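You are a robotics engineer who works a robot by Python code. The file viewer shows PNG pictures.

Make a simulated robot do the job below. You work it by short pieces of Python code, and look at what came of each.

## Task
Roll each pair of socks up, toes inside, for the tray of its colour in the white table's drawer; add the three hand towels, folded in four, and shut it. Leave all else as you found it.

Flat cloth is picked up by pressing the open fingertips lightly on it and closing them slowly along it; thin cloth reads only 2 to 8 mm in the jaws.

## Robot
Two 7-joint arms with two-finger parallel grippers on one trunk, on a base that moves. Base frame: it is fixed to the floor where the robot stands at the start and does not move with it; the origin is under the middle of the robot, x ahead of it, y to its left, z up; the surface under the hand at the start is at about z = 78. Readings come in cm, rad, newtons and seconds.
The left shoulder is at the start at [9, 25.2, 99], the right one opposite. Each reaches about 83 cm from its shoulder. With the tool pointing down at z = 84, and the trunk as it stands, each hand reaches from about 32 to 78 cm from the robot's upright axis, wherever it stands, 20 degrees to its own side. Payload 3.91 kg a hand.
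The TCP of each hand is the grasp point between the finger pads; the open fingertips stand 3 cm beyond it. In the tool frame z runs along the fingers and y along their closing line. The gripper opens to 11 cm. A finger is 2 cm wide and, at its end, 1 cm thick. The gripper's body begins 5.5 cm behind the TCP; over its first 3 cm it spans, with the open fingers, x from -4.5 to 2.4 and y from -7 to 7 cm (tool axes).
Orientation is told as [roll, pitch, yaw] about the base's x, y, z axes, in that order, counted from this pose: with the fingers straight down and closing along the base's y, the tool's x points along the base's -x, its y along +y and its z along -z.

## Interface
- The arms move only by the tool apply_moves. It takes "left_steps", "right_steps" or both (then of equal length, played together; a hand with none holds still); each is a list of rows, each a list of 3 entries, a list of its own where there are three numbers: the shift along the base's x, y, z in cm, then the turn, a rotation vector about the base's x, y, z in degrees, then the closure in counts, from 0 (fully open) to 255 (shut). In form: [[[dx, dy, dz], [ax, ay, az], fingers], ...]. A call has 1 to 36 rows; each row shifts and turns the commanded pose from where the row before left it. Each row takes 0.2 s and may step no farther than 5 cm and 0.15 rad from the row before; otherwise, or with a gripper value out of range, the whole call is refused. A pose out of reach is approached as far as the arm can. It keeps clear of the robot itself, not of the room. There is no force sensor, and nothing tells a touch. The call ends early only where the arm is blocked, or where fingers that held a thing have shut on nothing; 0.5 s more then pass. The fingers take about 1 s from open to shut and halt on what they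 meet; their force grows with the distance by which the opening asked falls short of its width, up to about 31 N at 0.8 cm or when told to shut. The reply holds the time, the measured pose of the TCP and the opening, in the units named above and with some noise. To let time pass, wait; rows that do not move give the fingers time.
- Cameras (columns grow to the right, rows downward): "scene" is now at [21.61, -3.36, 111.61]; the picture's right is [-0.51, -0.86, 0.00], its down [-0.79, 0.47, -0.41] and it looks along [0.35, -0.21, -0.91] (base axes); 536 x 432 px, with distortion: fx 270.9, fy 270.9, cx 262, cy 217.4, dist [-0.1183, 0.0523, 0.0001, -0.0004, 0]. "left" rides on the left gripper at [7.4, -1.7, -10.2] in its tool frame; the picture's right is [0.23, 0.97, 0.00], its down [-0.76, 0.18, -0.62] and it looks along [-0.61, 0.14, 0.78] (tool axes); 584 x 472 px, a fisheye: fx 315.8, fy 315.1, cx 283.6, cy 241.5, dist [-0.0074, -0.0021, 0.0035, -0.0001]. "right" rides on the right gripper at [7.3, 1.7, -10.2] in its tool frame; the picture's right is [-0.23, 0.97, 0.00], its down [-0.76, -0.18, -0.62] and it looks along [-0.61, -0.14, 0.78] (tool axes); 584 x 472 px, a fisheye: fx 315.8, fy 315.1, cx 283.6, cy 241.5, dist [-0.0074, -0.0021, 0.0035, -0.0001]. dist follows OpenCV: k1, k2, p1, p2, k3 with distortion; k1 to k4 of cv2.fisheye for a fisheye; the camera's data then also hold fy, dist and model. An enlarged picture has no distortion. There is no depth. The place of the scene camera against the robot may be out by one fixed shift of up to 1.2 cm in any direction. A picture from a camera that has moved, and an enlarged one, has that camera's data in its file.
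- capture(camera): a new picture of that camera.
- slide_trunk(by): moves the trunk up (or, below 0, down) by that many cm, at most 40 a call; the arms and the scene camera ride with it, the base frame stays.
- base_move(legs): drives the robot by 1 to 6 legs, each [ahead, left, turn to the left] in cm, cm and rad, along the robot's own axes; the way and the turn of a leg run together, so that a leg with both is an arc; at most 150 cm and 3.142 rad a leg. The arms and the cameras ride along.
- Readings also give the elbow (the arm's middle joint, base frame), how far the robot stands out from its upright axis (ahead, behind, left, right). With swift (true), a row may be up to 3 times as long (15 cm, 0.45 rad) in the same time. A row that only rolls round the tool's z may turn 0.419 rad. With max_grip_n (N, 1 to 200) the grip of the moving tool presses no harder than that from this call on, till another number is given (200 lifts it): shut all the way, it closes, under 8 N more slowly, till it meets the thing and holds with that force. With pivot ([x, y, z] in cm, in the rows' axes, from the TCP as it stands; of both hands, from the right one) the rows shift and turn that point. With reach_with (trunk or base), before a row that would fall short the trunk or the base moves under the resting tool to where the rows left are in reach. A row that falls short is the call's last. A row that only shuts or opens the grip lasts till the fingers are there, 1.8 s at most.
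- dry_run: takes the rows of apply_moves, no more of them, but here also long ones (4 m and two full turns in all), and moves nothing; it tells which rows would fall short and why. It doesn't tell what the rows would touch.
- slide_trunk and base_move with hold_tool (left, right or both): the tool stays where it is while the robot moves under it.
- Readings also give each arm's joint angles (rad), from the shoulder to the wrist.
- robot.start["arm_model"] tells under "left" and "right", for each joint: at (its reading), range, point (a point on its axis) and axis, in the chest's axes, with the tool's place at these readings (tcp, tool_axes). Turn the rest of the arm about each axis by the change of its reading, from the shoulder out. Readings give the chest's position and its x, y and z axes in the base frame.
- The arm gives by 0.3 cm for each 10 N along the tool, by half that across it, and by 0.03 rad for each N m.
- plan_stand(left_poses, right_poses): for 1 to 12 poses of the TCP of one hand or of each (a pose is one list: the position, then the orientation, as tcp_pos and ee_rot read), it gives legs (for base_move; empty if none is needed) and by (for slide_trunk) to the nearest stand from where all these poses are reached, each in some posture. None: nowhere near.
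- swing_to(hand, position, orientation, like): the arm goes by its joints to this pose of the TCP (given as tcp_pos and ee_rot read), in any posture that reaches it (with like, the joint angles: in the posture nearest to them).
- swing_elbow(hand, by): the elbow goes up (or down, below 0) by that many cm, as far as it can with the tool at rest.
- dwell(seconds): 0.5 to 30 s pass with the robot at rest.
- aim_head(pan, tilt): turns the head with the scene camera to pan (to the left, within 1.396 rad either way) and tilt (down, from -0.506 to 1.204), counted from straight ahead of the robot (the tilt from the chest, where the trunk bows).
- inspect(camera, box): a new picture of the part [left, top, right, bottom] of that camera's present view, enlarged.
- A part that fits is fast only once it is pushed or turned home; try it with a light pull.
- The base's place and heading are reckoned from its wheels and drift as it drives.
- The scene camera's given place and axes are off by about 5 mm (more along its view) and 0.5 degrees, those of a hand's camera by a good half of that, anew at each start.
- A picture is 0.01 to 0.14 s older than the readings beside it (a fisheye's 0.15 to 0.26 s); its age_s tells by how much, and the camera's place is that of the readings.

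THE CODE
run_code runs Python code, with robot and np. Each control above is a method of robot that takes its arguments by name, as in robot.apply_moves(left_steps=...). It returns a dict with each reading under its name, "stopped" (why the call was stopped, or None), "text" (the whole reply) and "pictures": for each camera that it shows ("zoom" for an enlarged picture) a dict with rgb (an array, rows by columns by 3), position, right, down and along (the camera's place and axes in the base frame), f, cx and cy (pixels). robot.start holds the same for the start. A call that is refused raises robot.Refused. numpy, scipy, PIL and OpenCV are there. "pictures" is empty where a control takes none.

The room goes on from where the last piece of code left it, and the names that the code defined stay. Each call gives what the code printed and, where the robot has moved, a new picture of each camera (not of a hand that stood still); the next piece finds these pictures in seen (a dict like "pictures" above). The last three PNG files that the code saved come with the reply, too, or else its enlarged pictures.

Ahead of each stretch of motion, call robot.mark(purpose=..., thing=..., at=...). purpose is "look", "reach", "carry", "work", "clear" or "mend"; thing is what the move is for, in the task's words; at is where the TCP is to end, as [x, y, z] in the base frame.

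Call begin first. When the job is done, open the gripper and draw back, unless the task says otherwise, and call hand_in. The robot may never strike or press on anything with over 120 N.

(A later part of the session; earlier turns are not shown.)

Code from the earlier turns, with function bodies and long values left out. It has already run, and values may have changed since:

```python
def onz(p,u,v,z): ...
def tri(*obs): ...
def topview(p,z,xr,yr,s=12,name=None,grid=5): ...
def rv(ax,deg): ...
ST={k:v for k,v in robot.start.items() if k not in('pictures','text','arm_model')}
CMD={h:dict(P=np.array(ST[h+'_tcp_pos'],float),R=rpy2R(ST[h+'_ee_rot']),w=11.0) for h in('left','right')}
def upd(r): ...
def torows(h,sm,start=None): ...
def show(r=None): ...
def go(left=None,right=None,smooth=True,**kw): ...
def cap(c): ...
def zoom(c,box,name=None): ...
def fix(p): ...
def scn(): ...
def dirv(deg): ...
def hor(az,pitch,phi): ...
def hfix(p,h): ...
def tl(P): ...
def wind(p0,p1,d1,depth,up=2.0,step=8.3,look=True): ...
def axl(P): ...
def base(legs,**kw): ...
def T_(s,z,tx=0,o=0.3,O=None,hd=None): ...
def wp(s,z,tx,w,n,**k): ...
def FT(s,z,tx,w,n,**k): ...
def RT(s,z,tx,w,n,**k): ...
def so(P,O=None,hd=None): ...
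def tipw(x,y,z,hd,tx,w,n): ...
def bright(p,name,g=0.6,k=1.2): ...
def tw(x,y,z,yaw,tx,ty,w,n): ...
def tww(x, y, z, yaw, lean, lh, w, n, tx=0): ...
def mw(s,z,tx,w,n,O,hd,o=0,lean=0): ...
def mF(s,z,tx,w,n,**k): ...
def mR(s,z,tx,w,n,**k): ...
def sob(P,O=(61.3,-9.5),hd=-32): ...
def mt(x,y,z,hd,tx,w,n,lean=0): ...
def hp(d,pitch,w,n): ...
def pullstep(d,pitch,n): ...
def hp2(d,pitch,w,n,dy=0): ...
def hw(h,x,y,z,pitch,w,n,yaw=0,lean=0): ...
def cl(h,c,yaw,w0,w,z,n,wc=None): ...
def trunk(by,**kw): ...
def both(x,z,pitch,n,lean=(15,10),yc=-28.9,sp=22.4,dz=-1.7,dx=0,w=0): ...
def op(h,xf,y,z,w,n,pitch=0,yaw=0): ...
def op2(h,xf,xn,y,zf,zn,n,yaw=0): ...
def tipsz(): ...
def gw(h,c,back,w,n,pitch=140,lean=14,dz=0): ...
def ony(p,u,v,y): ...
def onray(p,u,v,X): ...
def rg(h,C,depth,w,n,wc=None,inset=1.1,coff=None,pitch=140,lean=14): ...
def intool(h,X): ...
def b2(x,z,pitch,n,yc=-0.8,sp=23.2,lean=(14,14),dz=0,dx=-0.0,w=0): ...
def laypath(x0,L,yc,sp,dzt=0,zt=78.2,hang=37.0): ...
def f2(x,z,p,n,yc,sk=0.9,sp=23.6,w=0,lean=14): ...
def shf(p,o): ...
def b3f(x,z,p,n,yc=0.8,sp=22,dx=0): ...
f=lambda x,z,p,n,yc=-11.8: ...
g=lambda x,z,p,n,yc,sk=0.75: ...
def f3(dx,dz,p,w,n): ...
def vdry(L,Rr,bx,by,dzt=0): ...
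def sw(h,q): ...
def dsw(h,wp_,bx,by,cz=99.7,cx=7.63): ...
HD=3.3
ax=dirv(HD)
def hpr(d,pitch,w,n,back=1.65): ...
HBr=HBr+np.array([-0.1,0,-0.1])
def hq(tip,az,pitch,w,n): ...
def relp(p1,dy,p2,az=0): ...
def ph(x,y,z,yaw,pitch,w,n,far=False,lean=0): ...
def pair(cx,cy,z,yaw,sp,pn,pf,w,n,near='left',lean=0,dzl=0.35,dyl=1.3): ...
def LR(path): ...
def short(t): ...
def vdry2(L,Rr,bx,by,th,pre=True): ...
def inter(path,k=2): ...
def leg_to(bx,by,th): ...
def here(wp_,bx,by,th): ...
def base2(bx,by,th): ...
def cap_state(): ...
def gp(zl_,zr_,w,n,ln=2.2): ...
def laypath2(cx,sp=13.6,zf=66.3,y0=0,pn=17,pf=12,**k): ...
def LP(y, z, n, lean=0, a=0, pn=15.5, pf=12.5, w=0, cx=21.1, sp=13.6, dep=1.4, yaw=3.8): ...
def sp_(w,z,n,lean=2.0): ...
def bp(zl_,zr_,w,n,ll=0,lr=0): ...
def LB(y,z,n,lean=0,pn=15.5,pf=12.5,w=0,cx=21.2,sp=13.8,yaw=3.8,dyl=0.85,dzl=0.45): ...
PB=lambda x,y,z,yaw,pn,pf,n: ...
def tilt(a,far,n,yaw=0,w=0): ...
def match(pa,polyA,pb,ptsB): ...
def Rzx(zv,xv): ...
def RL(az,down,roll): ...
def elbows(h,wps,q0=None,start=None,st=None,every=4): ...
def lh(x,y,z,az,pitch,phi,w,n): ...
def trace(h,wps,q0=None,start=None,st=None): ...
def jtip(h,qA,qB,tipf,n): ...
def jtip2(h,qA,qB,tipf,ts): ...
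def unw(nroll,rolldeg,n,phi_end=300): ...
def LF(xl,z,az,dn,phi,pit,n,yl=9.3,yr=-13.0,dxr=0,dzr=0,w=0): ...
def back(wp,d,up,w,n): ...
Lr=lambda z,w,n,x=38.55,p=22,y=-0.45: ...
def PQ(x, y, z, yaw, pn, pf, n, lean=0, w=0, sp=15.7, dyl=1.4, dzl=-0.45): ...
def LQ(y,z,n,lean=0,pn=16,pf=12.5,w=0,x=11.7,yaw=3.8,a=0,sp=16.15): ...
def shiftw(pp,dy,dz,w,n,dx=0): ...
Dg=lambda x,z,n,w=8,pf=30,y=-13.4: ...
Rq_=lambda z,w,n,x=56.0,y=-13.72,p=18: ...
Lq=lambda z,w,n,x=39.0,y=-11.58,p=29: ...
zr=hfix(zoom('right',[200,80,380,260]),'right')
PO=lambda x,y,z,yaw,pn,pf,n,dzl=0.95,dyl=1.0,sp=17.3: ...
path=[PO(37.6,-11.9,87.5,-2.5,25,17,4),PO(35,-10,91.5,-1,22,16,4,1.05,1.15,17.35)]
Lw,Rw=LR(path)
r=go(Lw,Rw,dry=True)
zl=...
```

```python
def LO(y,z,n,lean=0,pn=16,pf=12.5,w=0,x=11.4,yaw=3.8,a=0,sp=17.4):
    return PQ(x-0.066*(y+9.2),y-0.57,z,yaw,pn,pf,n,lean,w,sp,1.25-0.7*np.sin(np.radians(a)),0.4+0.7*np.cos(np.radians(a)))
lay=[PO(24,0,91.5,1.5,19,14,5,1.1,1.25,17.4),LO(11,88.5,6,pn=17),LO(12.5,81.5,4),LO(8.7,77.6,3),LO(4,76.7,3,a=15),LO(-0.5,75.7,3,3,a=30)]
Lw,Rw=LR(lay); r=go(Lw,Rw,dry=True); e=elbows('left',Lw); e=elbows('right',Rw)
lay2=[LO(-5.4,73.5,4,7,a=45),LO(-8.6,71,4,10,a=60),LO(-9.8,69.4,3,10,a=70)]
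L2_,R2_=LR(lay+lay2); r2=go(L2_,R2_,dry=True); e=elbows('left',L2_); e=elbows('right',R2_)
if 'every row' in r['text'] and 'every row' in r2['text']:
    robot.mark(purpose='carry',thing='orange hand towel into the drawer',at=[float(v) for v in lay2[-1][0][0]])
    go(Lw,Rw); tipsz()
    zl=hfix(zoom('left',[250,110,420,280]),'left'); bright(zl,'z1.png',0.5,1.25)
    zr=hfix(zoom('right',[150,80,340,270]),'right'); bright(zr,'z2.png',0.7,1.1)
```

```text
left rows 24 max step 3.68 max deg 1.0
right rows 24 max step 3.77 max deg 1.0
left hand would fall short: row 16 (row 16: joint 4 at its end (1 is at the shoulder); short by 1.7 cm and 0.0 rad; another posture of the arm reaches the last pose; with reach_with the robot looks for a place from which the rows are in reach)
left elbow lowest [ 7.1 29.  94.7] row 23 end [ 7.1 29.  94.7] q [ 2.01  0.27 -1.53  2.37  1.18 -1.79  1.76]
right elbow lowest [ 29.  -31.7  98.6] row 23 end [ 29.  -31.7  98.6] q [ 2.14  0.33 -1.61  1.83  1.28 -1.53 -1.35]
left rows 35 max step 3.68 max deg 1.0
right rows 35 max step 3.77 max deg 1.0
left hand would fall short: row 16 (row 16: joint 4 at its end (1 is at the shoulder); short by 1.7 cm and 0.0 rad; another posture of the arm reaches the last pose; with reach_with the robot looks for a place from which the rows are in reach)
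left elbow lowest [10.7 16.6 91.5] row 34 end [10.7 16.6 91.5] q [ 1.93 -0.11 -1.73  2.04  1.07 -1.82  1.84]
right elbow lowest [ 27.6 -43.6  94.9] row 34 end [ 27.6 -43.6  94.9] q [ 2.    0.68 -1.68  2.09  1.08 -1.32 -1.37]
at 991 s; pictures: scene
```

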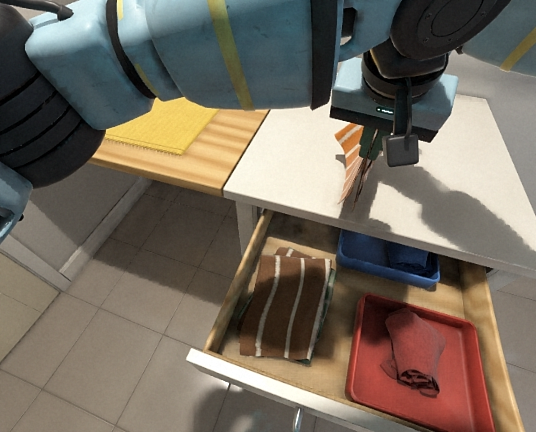

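```python
lay=[PO(24,0,91.5,1.5,19,14,5,1.1,1.25,17.4),LO(10.3,88,6,pn=16,x=12.6),LO(11.3,81,4,pn=14.5,x=12.4),LO(8.2,77.4,3,pn=14.5,x=12.2),LO(4,76.5,3,a=15,pn=15,x=11.9),LO(-0.5,75.6,3,3,a=30,x=11.6)]
Lw,Rw=LR(lay); r=go(Lw,Rw,dry=True)
L2_,R2_=LR(lay+lay2); r2=go(L2_,R2_,dry=True)
if 'every row' in r['text'] and 'every row' in r2['text']:
    robot.mark(purpose='carry',thing='orange hand towel into the drawer',at=[float(v) for v in lay2[-1][0][0]])
    go(Lw,Rw); tipsz()
    zl=hfix(zoom('left',[250,110,420,280]),'left'); bright(zl,'z1.png',0.5,1.25)
    zr=hfix(zoom('right',[150,80,340,270]),'right'); bright(zr,'z2.png',0.7,1.1)
```

```text
left rows 24 max step 3.4 max deg 1.05
right rows 24 max step 3.5 max deg 1.0
every row is in reach
left rows 35 max step 3.4 max deg 1.05
right rows 35 max step 3.5 max deg 1.0
every row is in reach
left [10.28 -0.24 79.36] err [ 0.07  0.14 -0.13] rot err [-0.29 -0.14 -0.51] w 0.23 q [ 2.04  0.28 -1.56  2.37  1.18 -1.75  1.75] elb [7.1, 29.29, 95.5]
right [27.87  0.1  78.5 ] err [ 0.12  0.21 -0.02] rot err [-0.1   0.16  0.14] w 0.29 q [ 2.14  0.33 -1.61  1.81  1.29 -1.52 -1.36] elb [29.02, -31.6, 98.48]
t 996.3 base [-20.84, -14.22, 0.341] chest [-14.26, -11.97, 101.41]
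left [11.1   0.06 76.49] [11.11 -0.17 76.48]
right [28.51  0.15 75.57] [28.49  0.44 75.58]
at 997 s; pictures: scene, right, left, z1.png, z2.png
```

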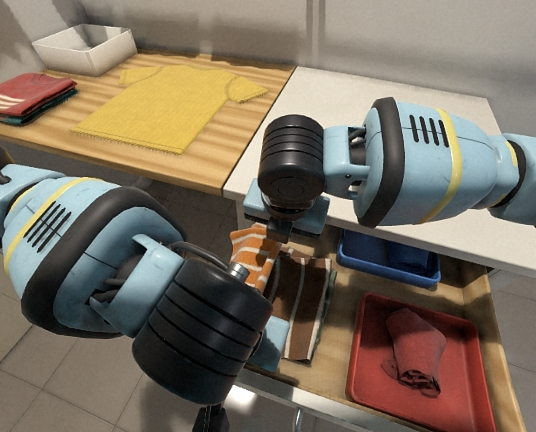

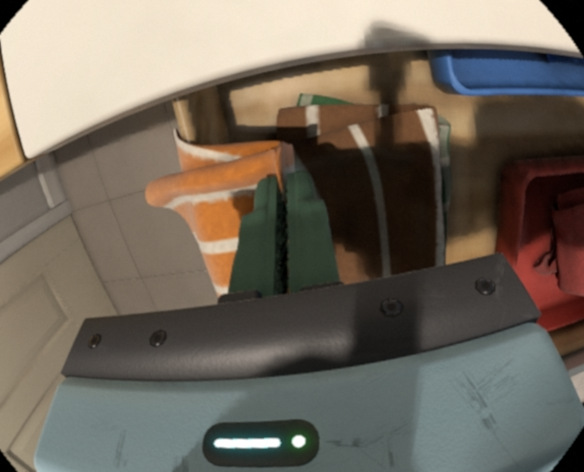

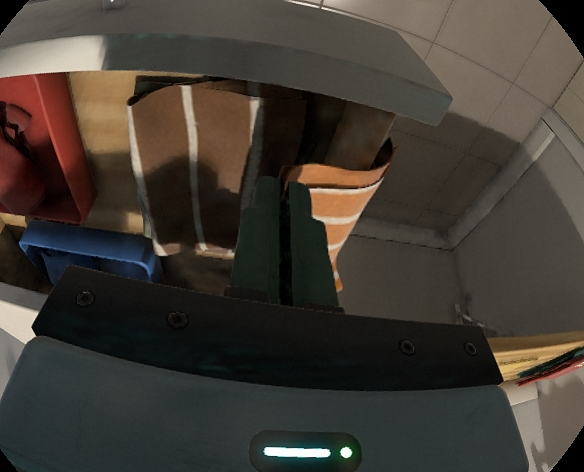

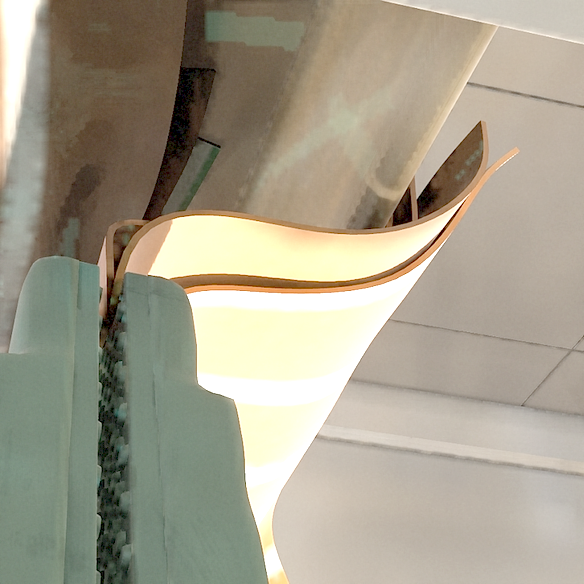

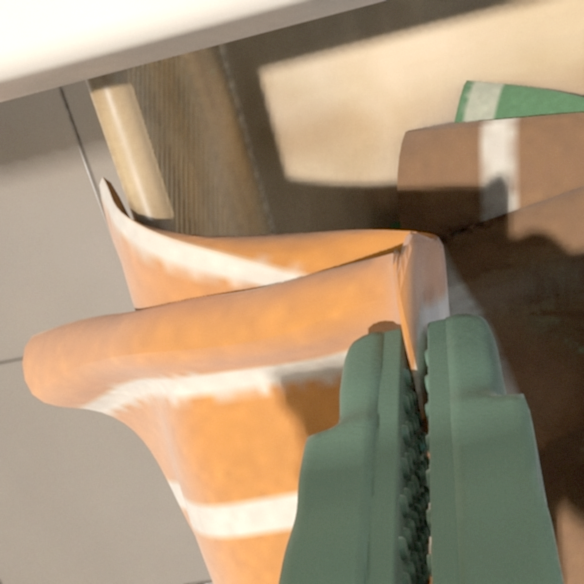

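```python
Lw,Rw=LR(lay2); r=go(Lw,Rw,dry=True)
if 'every row' in r['text']:
    go(Lw,Rw); tipsz()
    zr=hfix(zoom('right',[90,80,370,330]),'right'); bright(zr,'z2.png',0.7,1.1)
    zs=fix(zoom('scene',[230,220,340,310])); bright(zs,'z1.png',0.7,1.1)
```

```text
left rows 11 max step 1.57 max deg 1.0
right rows 11 max step 1.53 max deg 1.0
every row is in reach
left [ 10.69 -10.29  72.8 ] err [ 0.04  0.04 -0.08] rot err [ 0.09 -0.23 -0.29] w 0.23 q [ 2.06 -0.14 -1.8   2.04  1.15 -1.7   1.9 ] elb [11.61, 16.1, 95.48]
right [28.31 -9.56 72.27] err [ 0.12  0.21 -0.01] rot err [0.06 0.39 0.12] w 0.29 q [ 2.02  0.68 -1.68  2.08  1.1  -1.31 -1.37] elb [27.7, -43.4, 95.1]
t 1000.8 base [-20.84, -14.22, 0.341] chest [-14.27, -11.99, 101.44]
left [11.49 -9.62 69.98] [11.5  -9.85 69.94]
right [28.91 -9.15 69.36] [28.89 -8.86 69.41]
at 1001 s; pictures: scene, right, left, z2.png, z1.png
```

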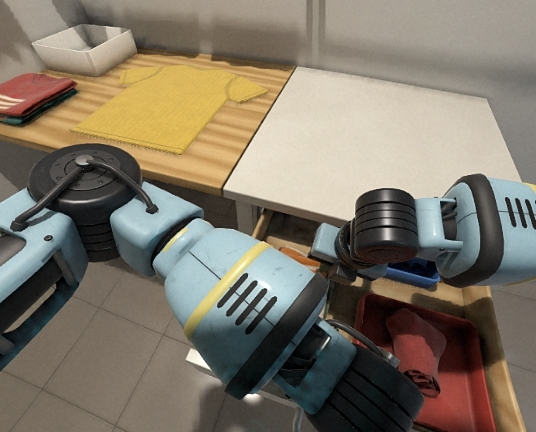

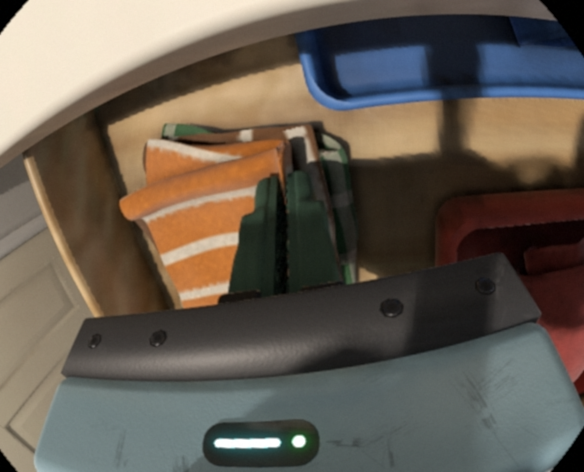

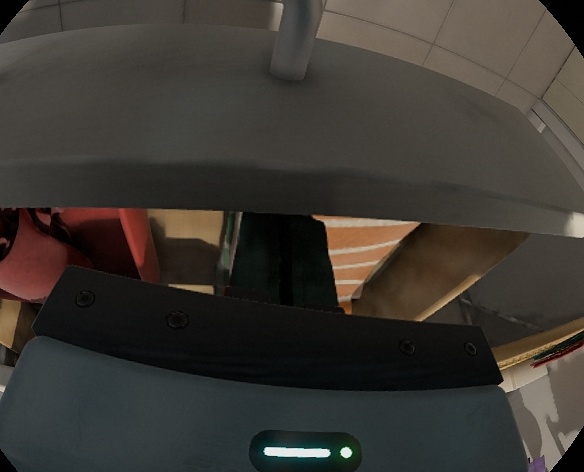

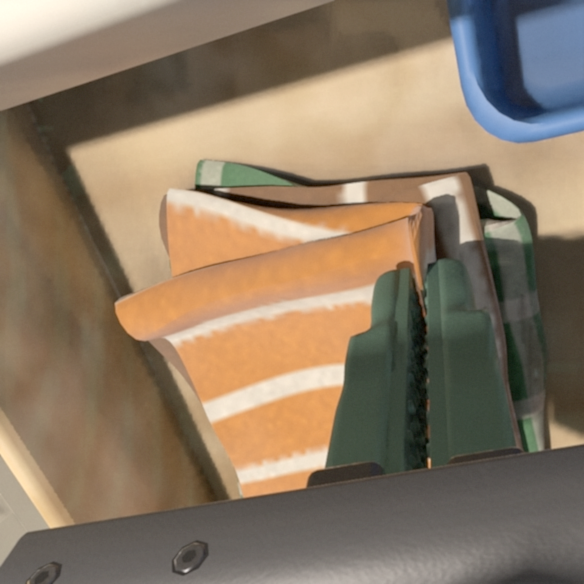

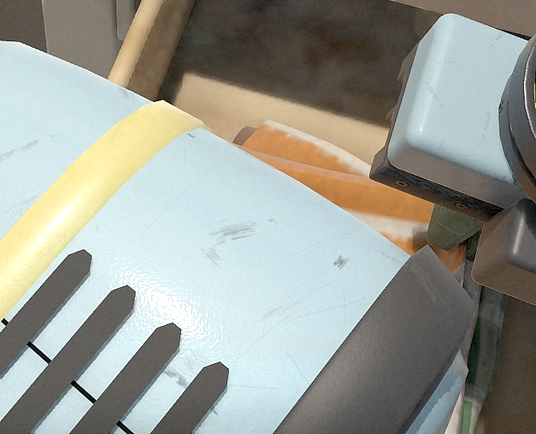

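```python
B_=LO(-9.8,69.4,3,10,a=70)
rel=[shiftw(B_,-0.3,-0.3,0,1),shiftw(B_,-1.1,-0.25,2.2,4),shiftw(B_,-2.3,-0.15,2.2,3),shiftw(B_,-3.4,0.8,2.2,2),shiftw(B_,-3.8,3.8,2.2,2),LO(-14,81,5,3,w=2.2,x=12.3)]
Lw,Rw=LR(rel); r=go(Lw,Rw,dry=True); e=elbows('left',Lw); e=elbows('right',Rw)
if 'every row' in r['text']:
    robot.mark(purpose='clear',thing='orange hand towel',at=[float(v) for v in Lw[-1][0]])
    go(Lw,Rw); tipsz()
    zl=hfix(zoom('left',[260,60,460,260]),'left'); bright(zl,'z1.png',0.55,1.2)
    zr=hfix(zoom('right',[115,100,315,300]),'right'); bright(zr,'z2.png',0.7,1.1)
    topview(hfix(cap('left'),'left'),68.5,(5,40),(-20,10),16,'t.png')
```

```text
left rows 17 max step 1.81 max deg 1.4
right rows 17 max step 1.71 max deg 1.4
left hand would fall short: row 16, 17 (row 16: the arm would meet the robot's body; short by 0.7 cm and 0.017 rad; the last pose is in reach with the trunk moved by 5.0 cm; with reach_with the robot looks for a place from which the rows are in reach)
left elbow lowest [11.7 13.8 95.1] row 7 end [ 12.   15.4 100.3] q [ 2.18 -0.16 -1.47  2.03  1.35 -1.8   1.86]
right elbow lowest [ 27.6 -43.9  95. ] row 0 end [ 27.5 -45.6 102. ] q [ 2.26  0.75 -1.58  2.15  1.41 -1.55 -1.46]
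at 1001 s; pictures: scene
```

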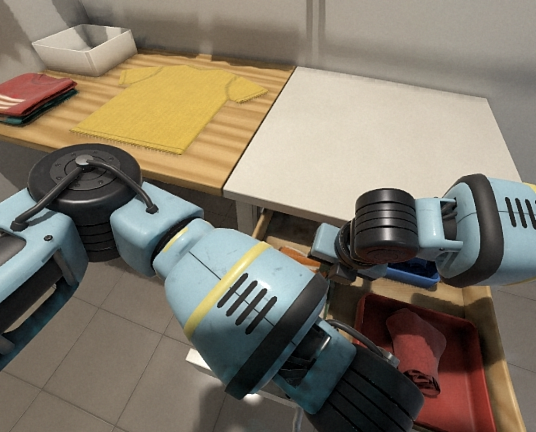

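```python
rel[-1]=LO(-10.5,80.5,5,2,w=2.2,x=12.8,pn=14)
Lw,Rw=LR(rel); r=go(Lw,Rw,dry=True)
if 'every row' in r['text']:
    robot.mark(purpose='clear',thing='orange hand towel',at=[float(v) for v in Lw[-1][0]])
    go(Lw,Rw); tipsz()
    zl=hfix(zoom('left',[240,60,440,260]),'left'); bright(zl,'z1.png',0.55,1.2)
    zr=hfix(zoom('right',[135,100,335,300]),'right'); bright(zr,'z2.png',0.7,1.1)
    topview(hfix(cap('left'),'left'),68.5,(5,40),(-20,10),16,'t.png')
```

```text
left rows 17 max step 2.21 max deg 1.65
right rows 17 max step 1.95 max deg 1.6
every row is in reach
left [12.2  -9.89 84.43] err [ 0.03  0.08 -0.08] rot err [-0.05 -0.05 -0.39] w 2.14 q [ 2.23 -0.03 -1.51  2.1   1.4  -1.7   1.82] elb [11.3, 19.89, 101.7]
right [29.77 -9.89 83.37] err [ 0.16  0.17 -0.06] rot err [0.05 0.41 0.24] w 2.2 q [ 2.25  0.63 -1.58  2.04  1.41 -1.56 -1.45] elb [28.51, -41.58, 101.9]
t 1004.8 base [-20.84, -14.23, 0.341] chest [-14.25, -12.01, 101.45]
left [12.86 -8.68 81.56] [ 12.98 -10.82  81.49]
right [ 30.47 -10.84  80.4 ] [30.31 -8.64 80.48]
at 1005 s; pictures: scene, right, left, z1.png, z2.png, t.png
```

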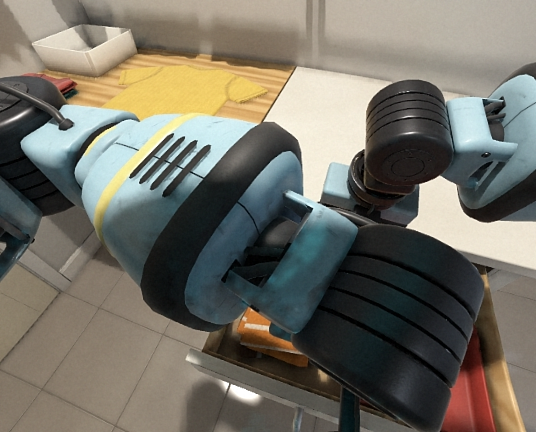

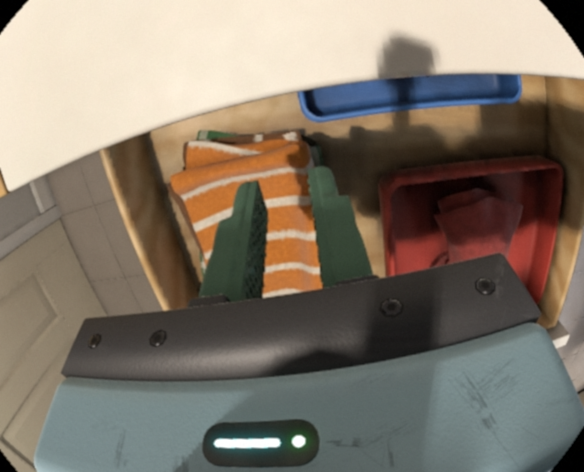

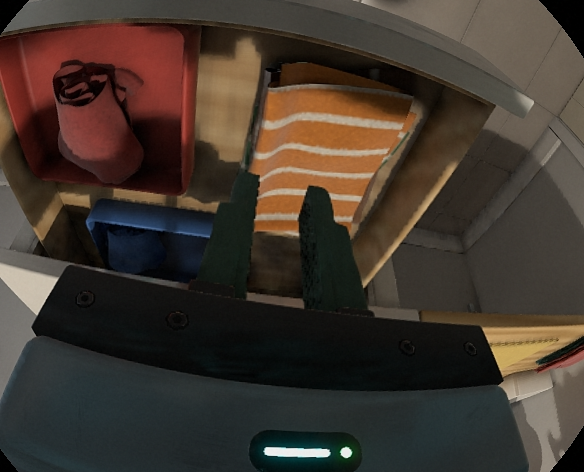

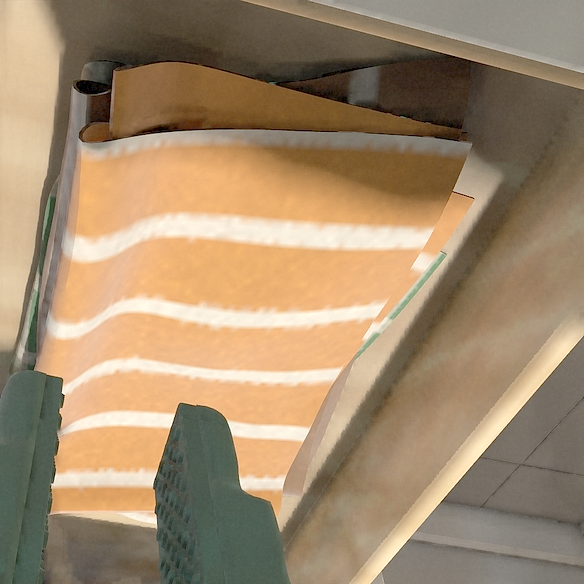

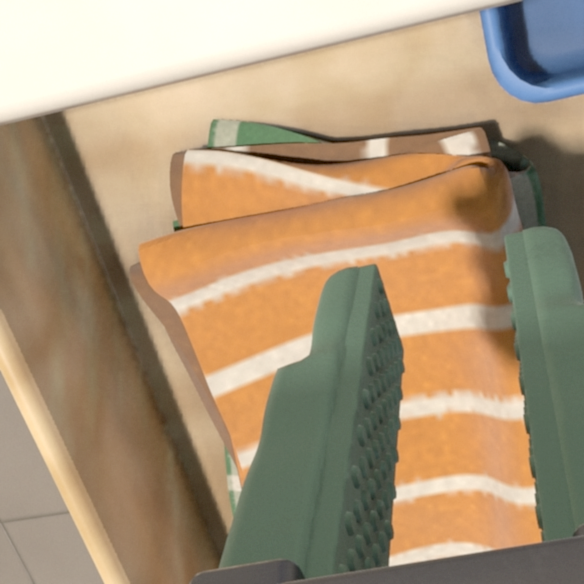

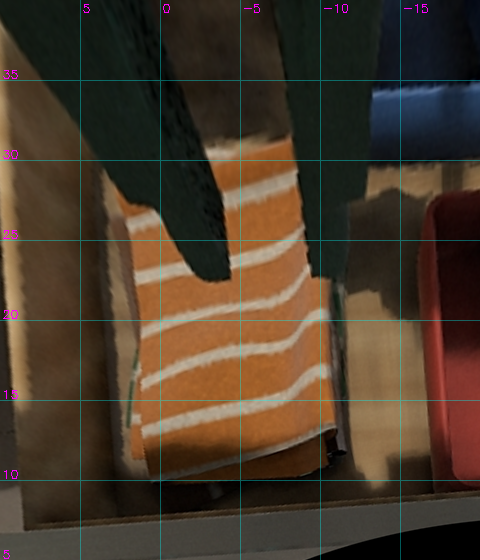

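```python
zls=shf(zl,np.array([0.4,-1.2,-0.35]))
print('far corner of top half',tri((zls,281,531),(zr,140,247)))
print(HBr,ax,HD)
def hpp(d,pitch,w,n,back=1.65,HB=None,hd=None):
    hd=HD if hd is None else hd; HB=HBr if HB is None else HB
    R=hor(hd,pitch,-90); return (HB-d*dirv(hd)-back*R[:,2],R,w,n)
for bb in ((-30,-12,3),(-34,-10,3),(-38,-8,3),(-42,-6,3),(-38,-14,3),(-42,-12,3),(-36,-14,15),(-40,-16,19)):
    res=[]
    for p0 in (28,38,48):
        W_=[hpp(31.3,60,2.8,1,back=12),hpp(31.3,p0,2.8,1,back=7),hpp(31.3,p0,2.8,1),hpp(20,(p0*2+25)/3,0,1),hpp(10,(p0+50)/3,0,1),hpp(0,25,0,1),hpp(0,25,2.8,1,back=10)]
        # start from the hand as it rides along with the base
        Wb=[here(w_,*bb) for w_ in W_]
        Lp_=(np.array(CMD['left']['P'])+rv([0,0,1],19.5)@np.array([2,25,6]),CMD['left']['R'],2.2,1)
        t_=short(robot.dry_run(right_steps=torows('right',[(p,R,w) for p,R,w,n in Wb]),left_steps=torows('left',[Lp_[:3]]*len(Wb)))['text'])
        res.append(t_[:70])
    print(bb,res)
```

```text
far corner of top half (array([29.69,  2.35, 68.18]), [0.11, 0.11])
[ 33.88 -16.17  69.55] [1.   0.06 0.  ] 3.3
(-30, -12, 3) ['left : row 1, 2, 3, 4, 5, 6, 7 (row 1: joint 4 at its end (1 is at the', 'left : row 1, 2, 3, 4, 5, 6, 7 (row 1: joint 4 at its end (1 is at the', 'left : row 1, 2, 3, 4, 5, 6, 7 (row 1: joint 4 at its end (1 is at the']
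(-34, -10, 3) ['left : row 1, 2, 3, 4, 5, 6, 7 (row 1: joint 4 at its end (1 is at the', 'left : row 1, 2, 3, 4, 5, 6, 7 (row 1: joint 4 at its end (1 is at the', 'left : row 1, 2, 3, 4, 5, 6, 7 (row 1: joint 4 at its end (1 is at the']
(-38, -8, 3) ['left : row 1, 2, 3, 4, 5, 6, 7 (row 1: joint 4 at its end (1 is at the', 'left : row 1, 2, 3, 4, 5, 6, 7 (row 1: joint 4 at its end (1 is at the', 'left : row 1, 2, 3, 4, 5, 6, 7 (row 1: joint 4 at its end (1 is at the']
(-42, -6, 3) ['left : row 1, 2, 3, 4, 5, 6, 7 (row 1: joint 4 at its end (1 is at the', 'left : row 1, 2, 3, 4, 5, 6, 7 (row 1: joint 4 at its end (1 is at the', 'left : row 1, 2, 3, 4, 5, 6, 7 (row 1: joint 4 at its end (1 is at the']
(-38, -14, 3) ['left : row 1, 2, 3, 4, 5, 6, 7 (row 1: joint 4 at its end (1 is at the', 'left : row 1, 2, 3, 4, 5, 6, 7 (row 1: joint 4 at its end (1 is at the', 'left : row 1, 2, 3, 4, 5, 6, 7 (row 1: joint 4 at its end (1 is at the']
(-42, -12, 3) ['left : row 1, 2, 3, 4, 5, 6, 7 (row 1: joint 4 at its end (1 is at the', 'left : row 1, 2, 3, 4, 5, 6, 7 (row 1: joint 4 at its end (1 is at the', 'left : row 1, 2, 3, 4, 5, 6, 7 (row 1: joint 4 at its end (1 is at the']
(-36, -14, 15) ['left : row 1, 2, 3, 4, 5, 6, 7 (row 1: joint 4 at its end (1 is at the', 'left : row 1, 2, 3, 4, 5, 6, 7 (row 1: joint 4 at its end (1 is at the', 'left : row 1, 2, 3, 4, 5, 6, 7 (row 1: joint 4 at its end (1 is at the']
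(-40, -16, 19) ['left : row 1, 2, 3, 4, 5, 6, 7 (row 1: joint 4 at its end (1 is at the', 'left : row 1, 2, 3, 4, 5, 6, 7 (row 1: joint 4 at its end (1 is at the', 'left : row 1, 2, 3, 4, 5, 6, 7 (row 1: joint 4 at its end (1 is at the']
at 1005 s; pictures: scene
```

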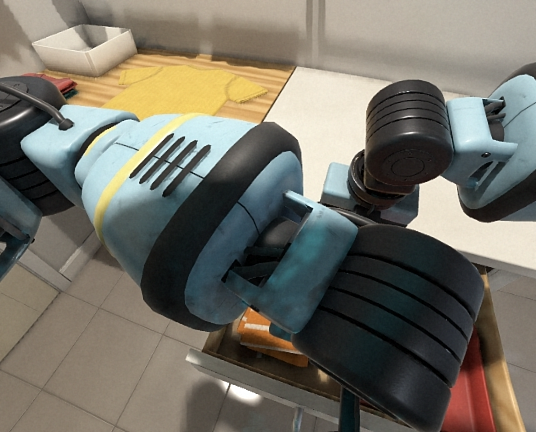

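```python
b=ST['robot x, y, heading']; Qb=rv([0,0,1],np.degrees(b[2]))
Lpark=ph(*(np.array([b[0],b[1],0])+Qb@np.array([46,24,90])),np.degrees(b[2]),15,5,1)
print(Lpark[0],short(robot.dry_run(left_steps=torows('left',[Lpark[:3]]))['text']))
for bb in ((-30,-12,3),(-34,-10,3),(-38,-8,3),(-42,-6,3),(-38,-14,3),(-42,-12,3),(-36,-14,15),(-40,-16,19)):
    res=[]
    for p0 in (28,38,48):
        W_=[hpp(31.3,65,2.8,1,back=12),hpp(31.3,p0,2.8,1,back=7),hpp(31.3,p0,2.8,1),hpp(20,(p0*2+25)/3,0,1),hpp(10,(p0+50)/3,0,1),hpp(0,25,0,1),hpp(0,25,2.8,1,back=10)]
        Wb=[here(w_,*bb) for w_ in W_]
        t_=short(robot.dry_run(right_steps=torows('right',[(p,R,w) for p,R,w,n in Wb]),left_steps=torows('left',[Lpark[:3]]*len(Wb)))['text'])
        res.append(t_[:75])
    print(bb,res)
```

```text
[13.75 23.51 92.9 ] OK
(-30, -12, 3) ['right : row 1, 2, 3, 4 (row 1: joint 4 at its end (1 is at the shoulder); s', 'right : row 1, 2, 3, 4 (row 1: joint 4 at its end (1 is at the shoulder); s', 'right : row 1, 2, 3, 4 (row 1: joint 4 at its end (1 is at the shoulder); s']
(-34, -10, 3) ['right : row 1, 2, 3, 4 (row 1: joint 4 at its end (1 is at the shoulder); s', 'right : row 1, 2, 3, 4 (row 1: joint 4 at its end (1 is at the shoulder); s', 'right : row 1, 2, 3, 4 (row 1: joint 4 at its end (1 is at the shoulder); s']
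(-38, -8, 3) ['right : row 1, 2, 3, 4 (row 1: joint 4 at its end (1 is at the shoulder); s', 'right : row 1, 2, 3, 4 (row 1: joint 4 at its end (1 is at the shoulder); s', 'right : row 1, 2, 3 (row 1: joint 4 at its end (1 is at the shoulder); shor']
(-42, -6, 3) ['right : row 1, 2, 3 (row 1: joint 4 at its end (1 is at the shoulder); shor', 'right : row 1, 2, 3 (row 1: joint 4 at its end (1 is at the shoulder); shor', 'right : row 1, 2, 3 (row 1: joint 4 at its end (1 is at the shoulder); shor']
(-38, -14, 3) ['right : row 2 (row 2: joint 4 at its end (1 is at the shoulder); short by 5', 'OK', 'OK']
(-42, -12, 3) ['OK', 'OK', 'OK']
(-36, -14, 15) ['right : row 1, 2, 3, 4 (row 1: joint 4 at its end (1 is at the shoulder); s', 'right : row 1, 2, 3, 4 (row 1: joint 4 at its end (1 is at the shoulder); s', 'right : row 1, 2, 3, 4 (row 1: joint 4 at its end (1 is at the shoulder); s']
(-40, -16, 19) ['right : row 1, 2, 3, 4 (row 1: joint 4 at its end (1 is at the shoulder); s', 'right : row 1, 2, 3, 4 (row 1: joint 4 at its end (1 is at the shoulder); s', 'right : row 1, 2, 3 (row 1: joint 4 at its end (1 is at the shoulder); shor']
at 1005 s; pictures: scene
```

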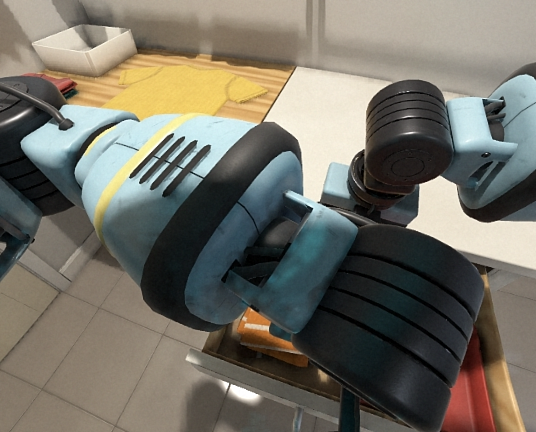

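```python
for bb in ((-27,-15,0),(-29,-15,0),(-30,-17,0),(-30,-19,-3),(-31,-16,0)):
    res=[]
    for p0 in (48,54,60):
        W_=[hpp(31.3,78,2.8,1,back=14),hpp(31.3,p0+8,2.8,1,back=6),hpp(31.3,p0,2.8,1),hpp(20,(p0*2+30)/3,0,1),hpp(10,(p0+60)/3,0,1),hpp(3,27,0,1),hpp(0,25,0,1),hpp(0,25,2.8,1,back=10)]
        Wb=[here(w_,*bb) for w_ in W_]
        t_=short(robot.dry_run(right_steps=torows('right',[(p,R,w) for p,R,w,n in Wb]),left_steps=torows('left',[Lpark[:3]]*len(Wb)))['text'])
        res.append(t_[:95])
    print(bb,res)
```

```text
(-27, -15, 0) ["right : row 1, 2, 3 (row 1: the arm would meet the robot's body; short by 3.7 cm and 0.192 rad", "right : row 1, 2 (row 1: the arm would meet the robot's body; short by 3.7 cm and 0.192 rad", "right : row 1, 2 (row 1: the arm would meet the robot's body; short by 3.7 cm and 0.192 rad"]
(-29, -15, 0) ["right : row 1, 2 (row 1: the arm would meet the robot's body; short by 1.6 cm and 0.087 rad", "right : row 1, 2 (row 1: the arm would meet the robot's body; short by 1.6 cm and 0.087 rad", "right : row 1 (row 1: the arm would meet the robot's body; short by 1.6 cm and 0.087 rad"]
(-30, -17, 0) ["right : row 1, 2 (row 1: the arm would meet the robot's body; short by 0.5 cm and 0.035 rad", "right : row 1 (row 1: the arm would meet the robot's body; short by 0.5 cm and 0.035 rad", "right : row 1 (row 1: the arm would meet the robot's body; short by 0.5 cm and 0.035 rad"]
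(-30, -19, -3) ["right : row 1, 2 (row 1: the arm would meet the robot's body; short by 0.6 cm and 0.035 rad", "right : row 1 (row 1: the arm would meet the robot's body; short by 0.6 cm and 0.035 rad", "right : row 1 (row 1: the arm would meet the robot's body; short by 0.6 cm and 0.035 rad"]
(-31, -16, 0) ['OK', 'OK', 'OK']
at 1005 s; pictures: scene
```

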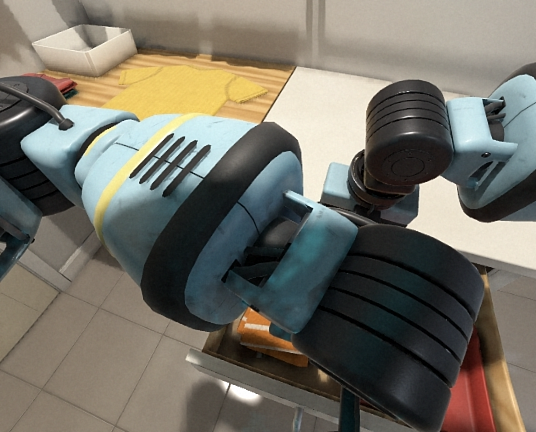

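```python
BB=(-32,-15.5,0)
Rpre=here((np.array([11.0,-24.0,89.0]),hor(HD+25,78,-90),2.8,12),*BB)
Lw=[ph(14.5,-3,84.5,6,14,3,3),Lpark[:3]+(9,)]
Rw=[Rpre]
r=go(Lw,Rw,dry=True); e=elbows('left',Lw); e=elbows('right',Rw); print(Rpre[0])
if 'every row' in r['text']:
    robot.mark(purpose='reach',thing='drawer handle',at=[2.0,-18.0,71.0])
    go(Lw,Rw)
    zs=fix(zoom('scene',[180,200,520,432])); bright(zs,'z1.png',0.75,1.05)
    zs2=fix(zoom('scene',[225,230,355,380])); bright(zs2,'z2.png',0.75,1.05)
```

```text
left rows 12 max step 3.41 max deg 1.51
right rows 12 max step 0.77 max deg 3.92
every row is in reach
left elbow lowest [ 10.6  22.1 102.1] row 0 end [-10.7  43.9 102.7] q [ 2.26  0.99 -1.27  2.23  1.58 -1.74  1.22]
right elbow lowest [ 28.5 -41.6 102. ] row 0 end [ 28.7 -40.1 103.7] q [ 2.3   0.58 -1.43  2.18  1.57 -1.59 -0.46]
[22.53 -7.86 89.  ]
left [13.84 23.61 92.78] err [ 0.09  0.1  -0.12] rot err [-0.07  0.21 -0.46] w 5.06 q [ 2.26  0.99 -1.27  2.23  1.58 -1.74  1.21] elb [-10.79, 43.91, 102.49]
right [22.71 -7.75 88.88] err [ 0.18  0.11 -0.12] rot err [ 0.23 -0.05 -0.04] w 2.81 q [ 2.29  0.58 -1.44  2.17  1.56 -1.58 -0.46] elb [28.7, -40.09, 103.58]
t 1007.8 base [-20.83, -14.23, 0.341] chest [-14.23, -12.01, 101.4]
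at 1008 s; pictures: scene, right, left, z1.png, z2.png
```

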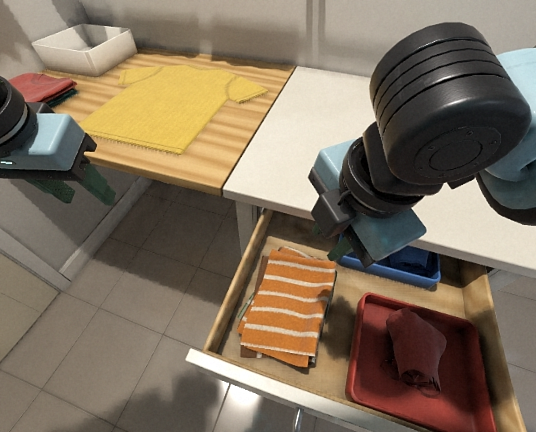

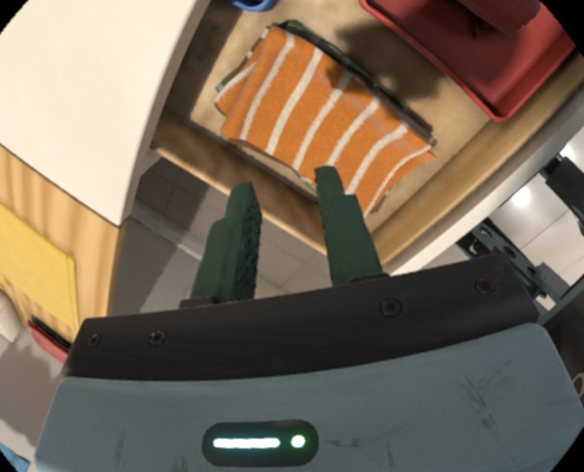

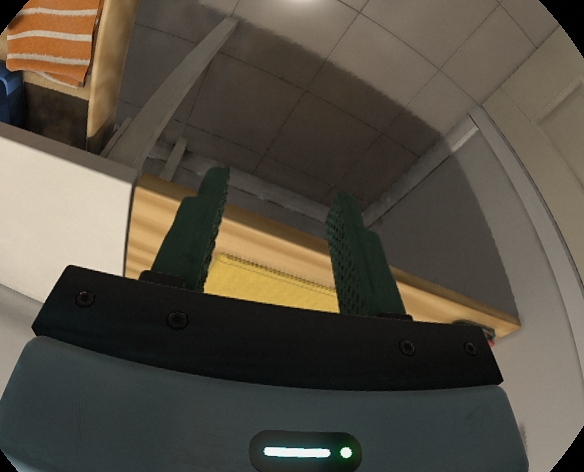

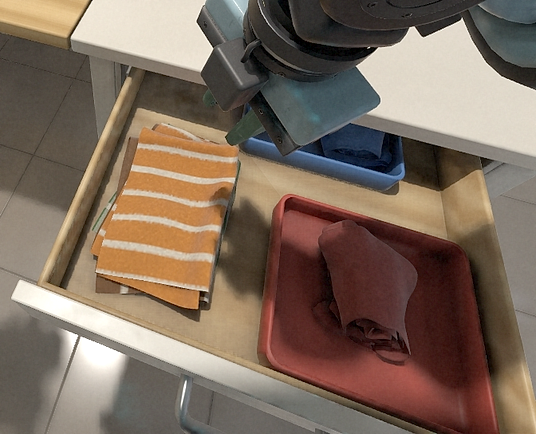

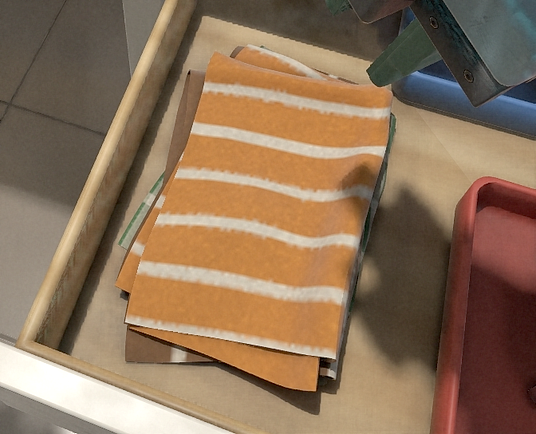

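```python
psA=scn(); zsA=zs; zs2A=zs2
robot.mark(purpose='reach',thing='drawer handle',at=[2.0,-18.0,71.0])
print(leg_to(*BB)); base2(*BB); show()
r=robot.aim_head(pan=0.0,tilt=0.75); upd(r)
ps=scn(); topview(ps,69.6,(-6,40),(-44,12),11,'t.png')
```

```text
[-11.278086419216796, 0.6468153220765164, -0.341]
base None [-32.23, -15.56, 0.005] [48.0, 32.0, 58.0, 47.0]
left [13.61  8.5  92.81] err [0. 0. 0.] rot err [0. 0. 0.] w 5.06 q [ 2.26  0.99 -1.27  2.23  1.57 -1.75  1.21] elb [-2.7, 35.89, 102.59]
right [ 11.48 -23.99  88.89] err [0. 0. 0.] rot err [0. 0. 0.] w 2.81 q [ 2.29  0.58 -1.44  2.17  1.56 -1.58 -0.46] elb [6.29, -56.5, 103.61]
t 1009.6 base [-32.23, -15.56, 0.005] chest [-24.74, -15.6, 101.42]
at 1011 s; pictures: scene, right, left, t.png
```

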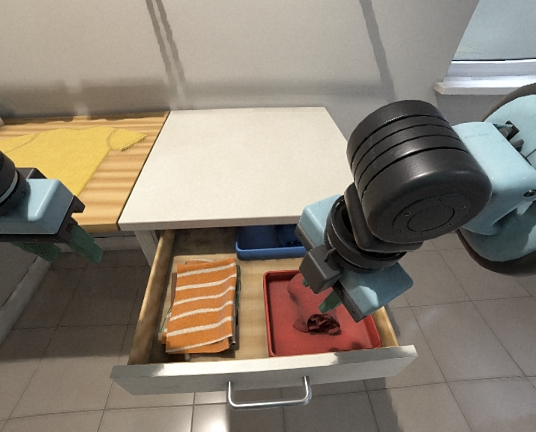

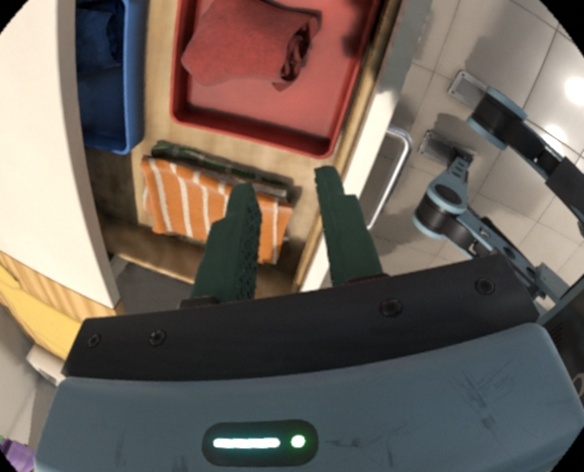

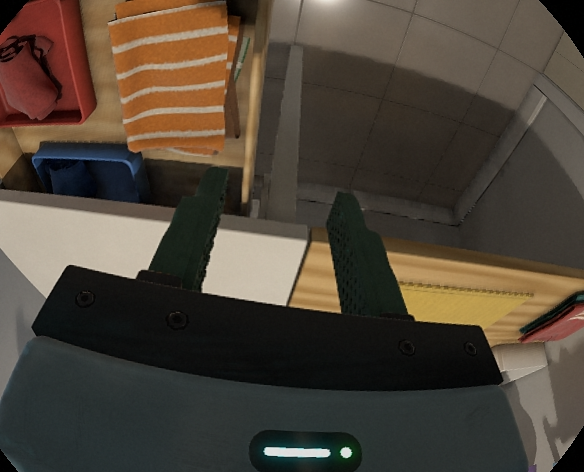

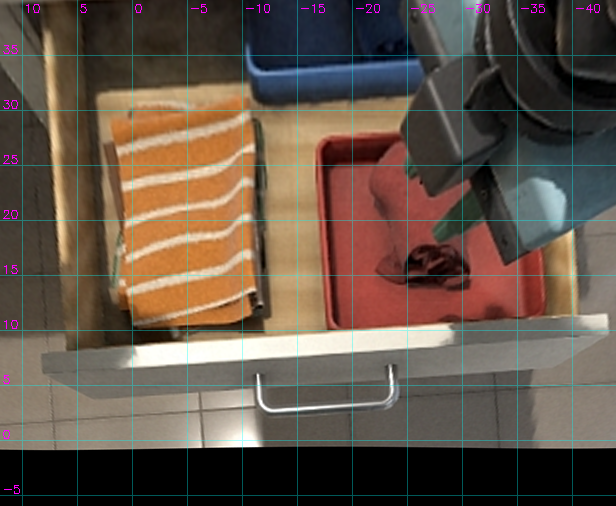

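```python
zs=fix(zoom('scene',[210,330,330,426])); bright(zs,'z1.png',0.8,1.05)
zr=hfix(zoom('right',[330,110,460,240]),'right'); bright(zr,'z2.png',0.8,1.05)
pl=hfix(cap('left'),'left'); pr=hfix(cap('right'),'right')
zl=hfix(zoom('left',[0,0,260,230]),'left'); bright(zl,'z3.png',0.7,1.1)
print('table edge',onz(ps,119,223,78.15).round(2),onz(ps,298,216,78.15).round(2),'lower',onz(ps,120,230,76).round(1))
print('panel top',onz(ps,112,366,74.3).round(2),onz(ps,415,346,74.3).round(2))
```

```text
table edge [33.22 13.63 78.15] [ 35.51 -24.1   78.15] lower [33.3 14.2 76. ]
panel top [ 6.4   5.89 74.3 ] [  9.47 -40.76  74.3 ]
at 1011 s; pictures: z1.png, z2.png, z3.png
```

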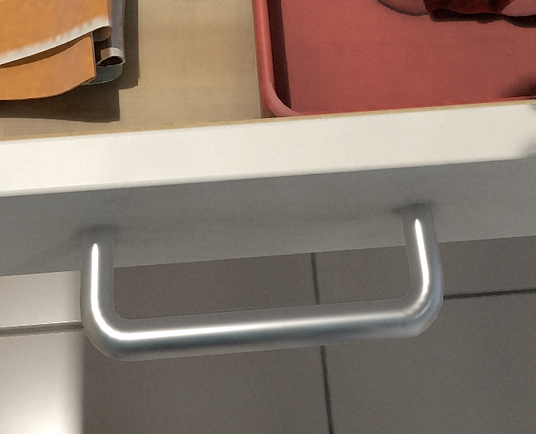

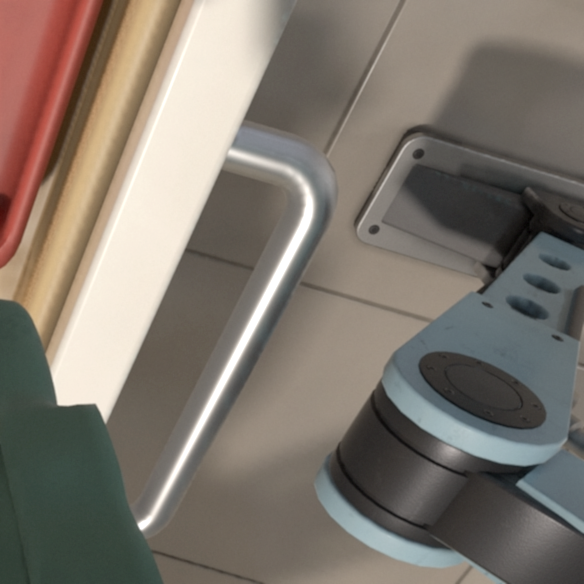

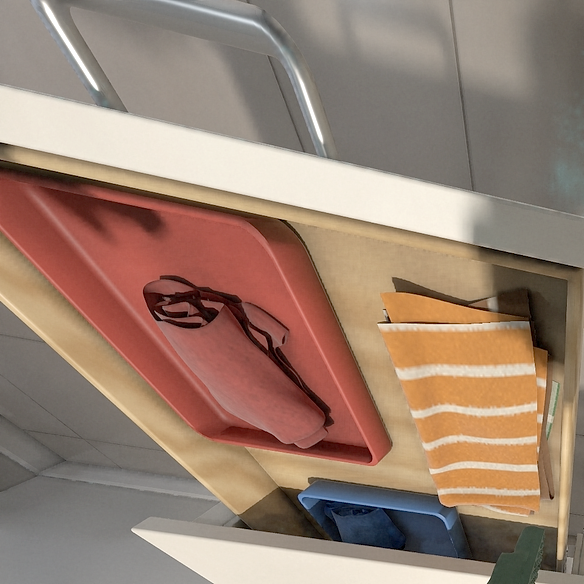

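```python
offR=np.array([-0.3,-1.2,-0.3])
zsr=shf(zs,offR)
A1,e1=tri((zsr,421,317),(zr,313,185)); A2,e2=tri((zsr,104,338),(zr,145,527)); print(A1,e1,A2,e2)
print('on z',onz(zr,313,185,69.55),onz(zr,230,365,69.55),onz(zsr,265,333,69.55))
zlr=shf(zl,np.array([0.4,-1.2,-0.35]))
print('left cam corner',tri((zlr,275,38),(zsr,104,338)))
# roll top and stack ridge
zr2=hfix(zoom('right',[170,0,340,130]),'right'); bright(zr2,'z1.png',0.6,1.1)
zs3=fix(zoom('scene',[275,270,365,342])); bright(zs3,'z2.png',0.6,1.1)
print('stack near ridge corner',tri((zlr,378,324),(shf(ps,offR),234,334)))
```

```text
[  3.02 -23.92  70.82] [0.52, 0.52] [  2.31 -13.18  71.18] [0.44, 0.44]
on z [  2.98 -23.13  69.55] [  2.42 -17.86  69.55] [  2.44 -18.95  69.55]
left cam corner (array([  2.23, -13.28,  69.44]), [0.07, 0.07])
stack near ridge corner (array([ 13.4 , -12.74,  68.96]), [0.3, 0.3])
at 1011 s; pictures: z1.png, z2.png
```

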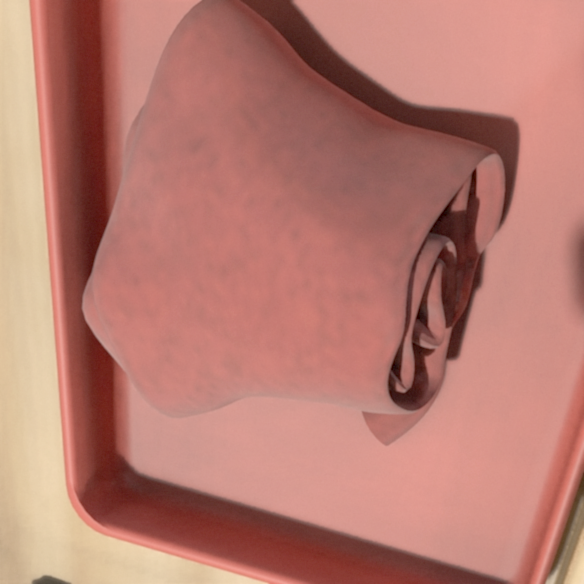

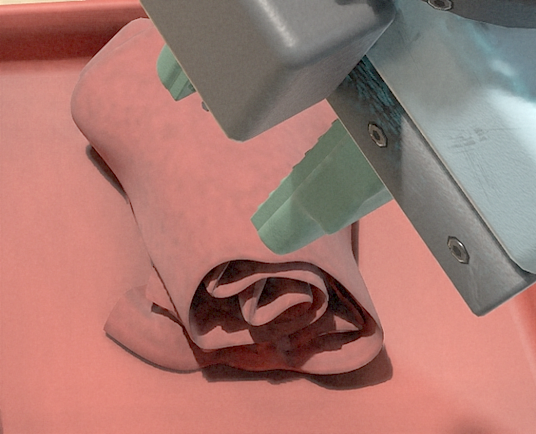

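```python
print('roll top',tri((shf(zs3,offR),265,261),(zr2,412,280)))
HD=3.6; HO=np.array([2.45,-18.3,69.55])
hs=lambda s,pitch,w,n,back=1.65:hpp(-s,pitch,w,n,back,HO,HD)
Rw=[(np.array([3.0,-20,84.5]),hor(HD+8,74,-90),2.8,4),hs(0,62,2.8,4,back=9),hs(0,54,2.8,4,back=4.6)]
allw=Rw+[hs(0,54,2.8,3),hs(10,46,0,6),hs(20,36,0,6),hs(28,27,0,5),hs(31.5,25,0,4)]
r=go(None,allw,dry=True); e=elbows('right',allw)
if 'every row' in r['text']:
    robot.mark(purpose='reach',thing='drawer handle',at=[float(v) for v in hs(0,54,2.8,1)[0]])
    go(None,Rw); tipsz()
    zr=hfix(zoom('right',[190,60,400,270]),'right'); bright(zr,'z2.png',0.8,1.05)
```

```text
roll top (array([ 16.  , -28.16,  71.79]), [0.06, 0.06])
right rows 36 max step 2.93 max deg 4.29
every row is in reach
right elbow lowest [ 10.1 -40.2  96.2] row 13 end [ 10.2 -41.3  97.3] q [ 2.16  0.09 -2.23  1.55  0.25 -1.2   0.58]
left [13.63  8.49 92.77] err [ 0.02 -0.01 -0.04] rot err [0. 0. 0.] w 5.06 q [ 2.26  0.99 -1.27  2.23  1.57 -1.74  1.21] elb [-2.7, 35.89, 102.59]
right [ -0.24 -18.48  73.21] err [ 0.01 -0.01 -0.06] rot err [-0.12  0.07  0.08] w 2.81 q [ 2.33 -0.07 -2.14  2.46  0.84 -1.63  1.02] elb [9.8, -36.0, 103.48]
t 1014.0 base [-32.27, -15.56, 0.003] chest [-24.74, -15.62, 101.51]
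left [14.42 11.02 89.88] [14.38  5.96 89.87]
right [  0.38 -18.45  69.96] [  2.65 -18.3   71.6 ]
at 1014 s; pictures: scene, right, z2.png
```

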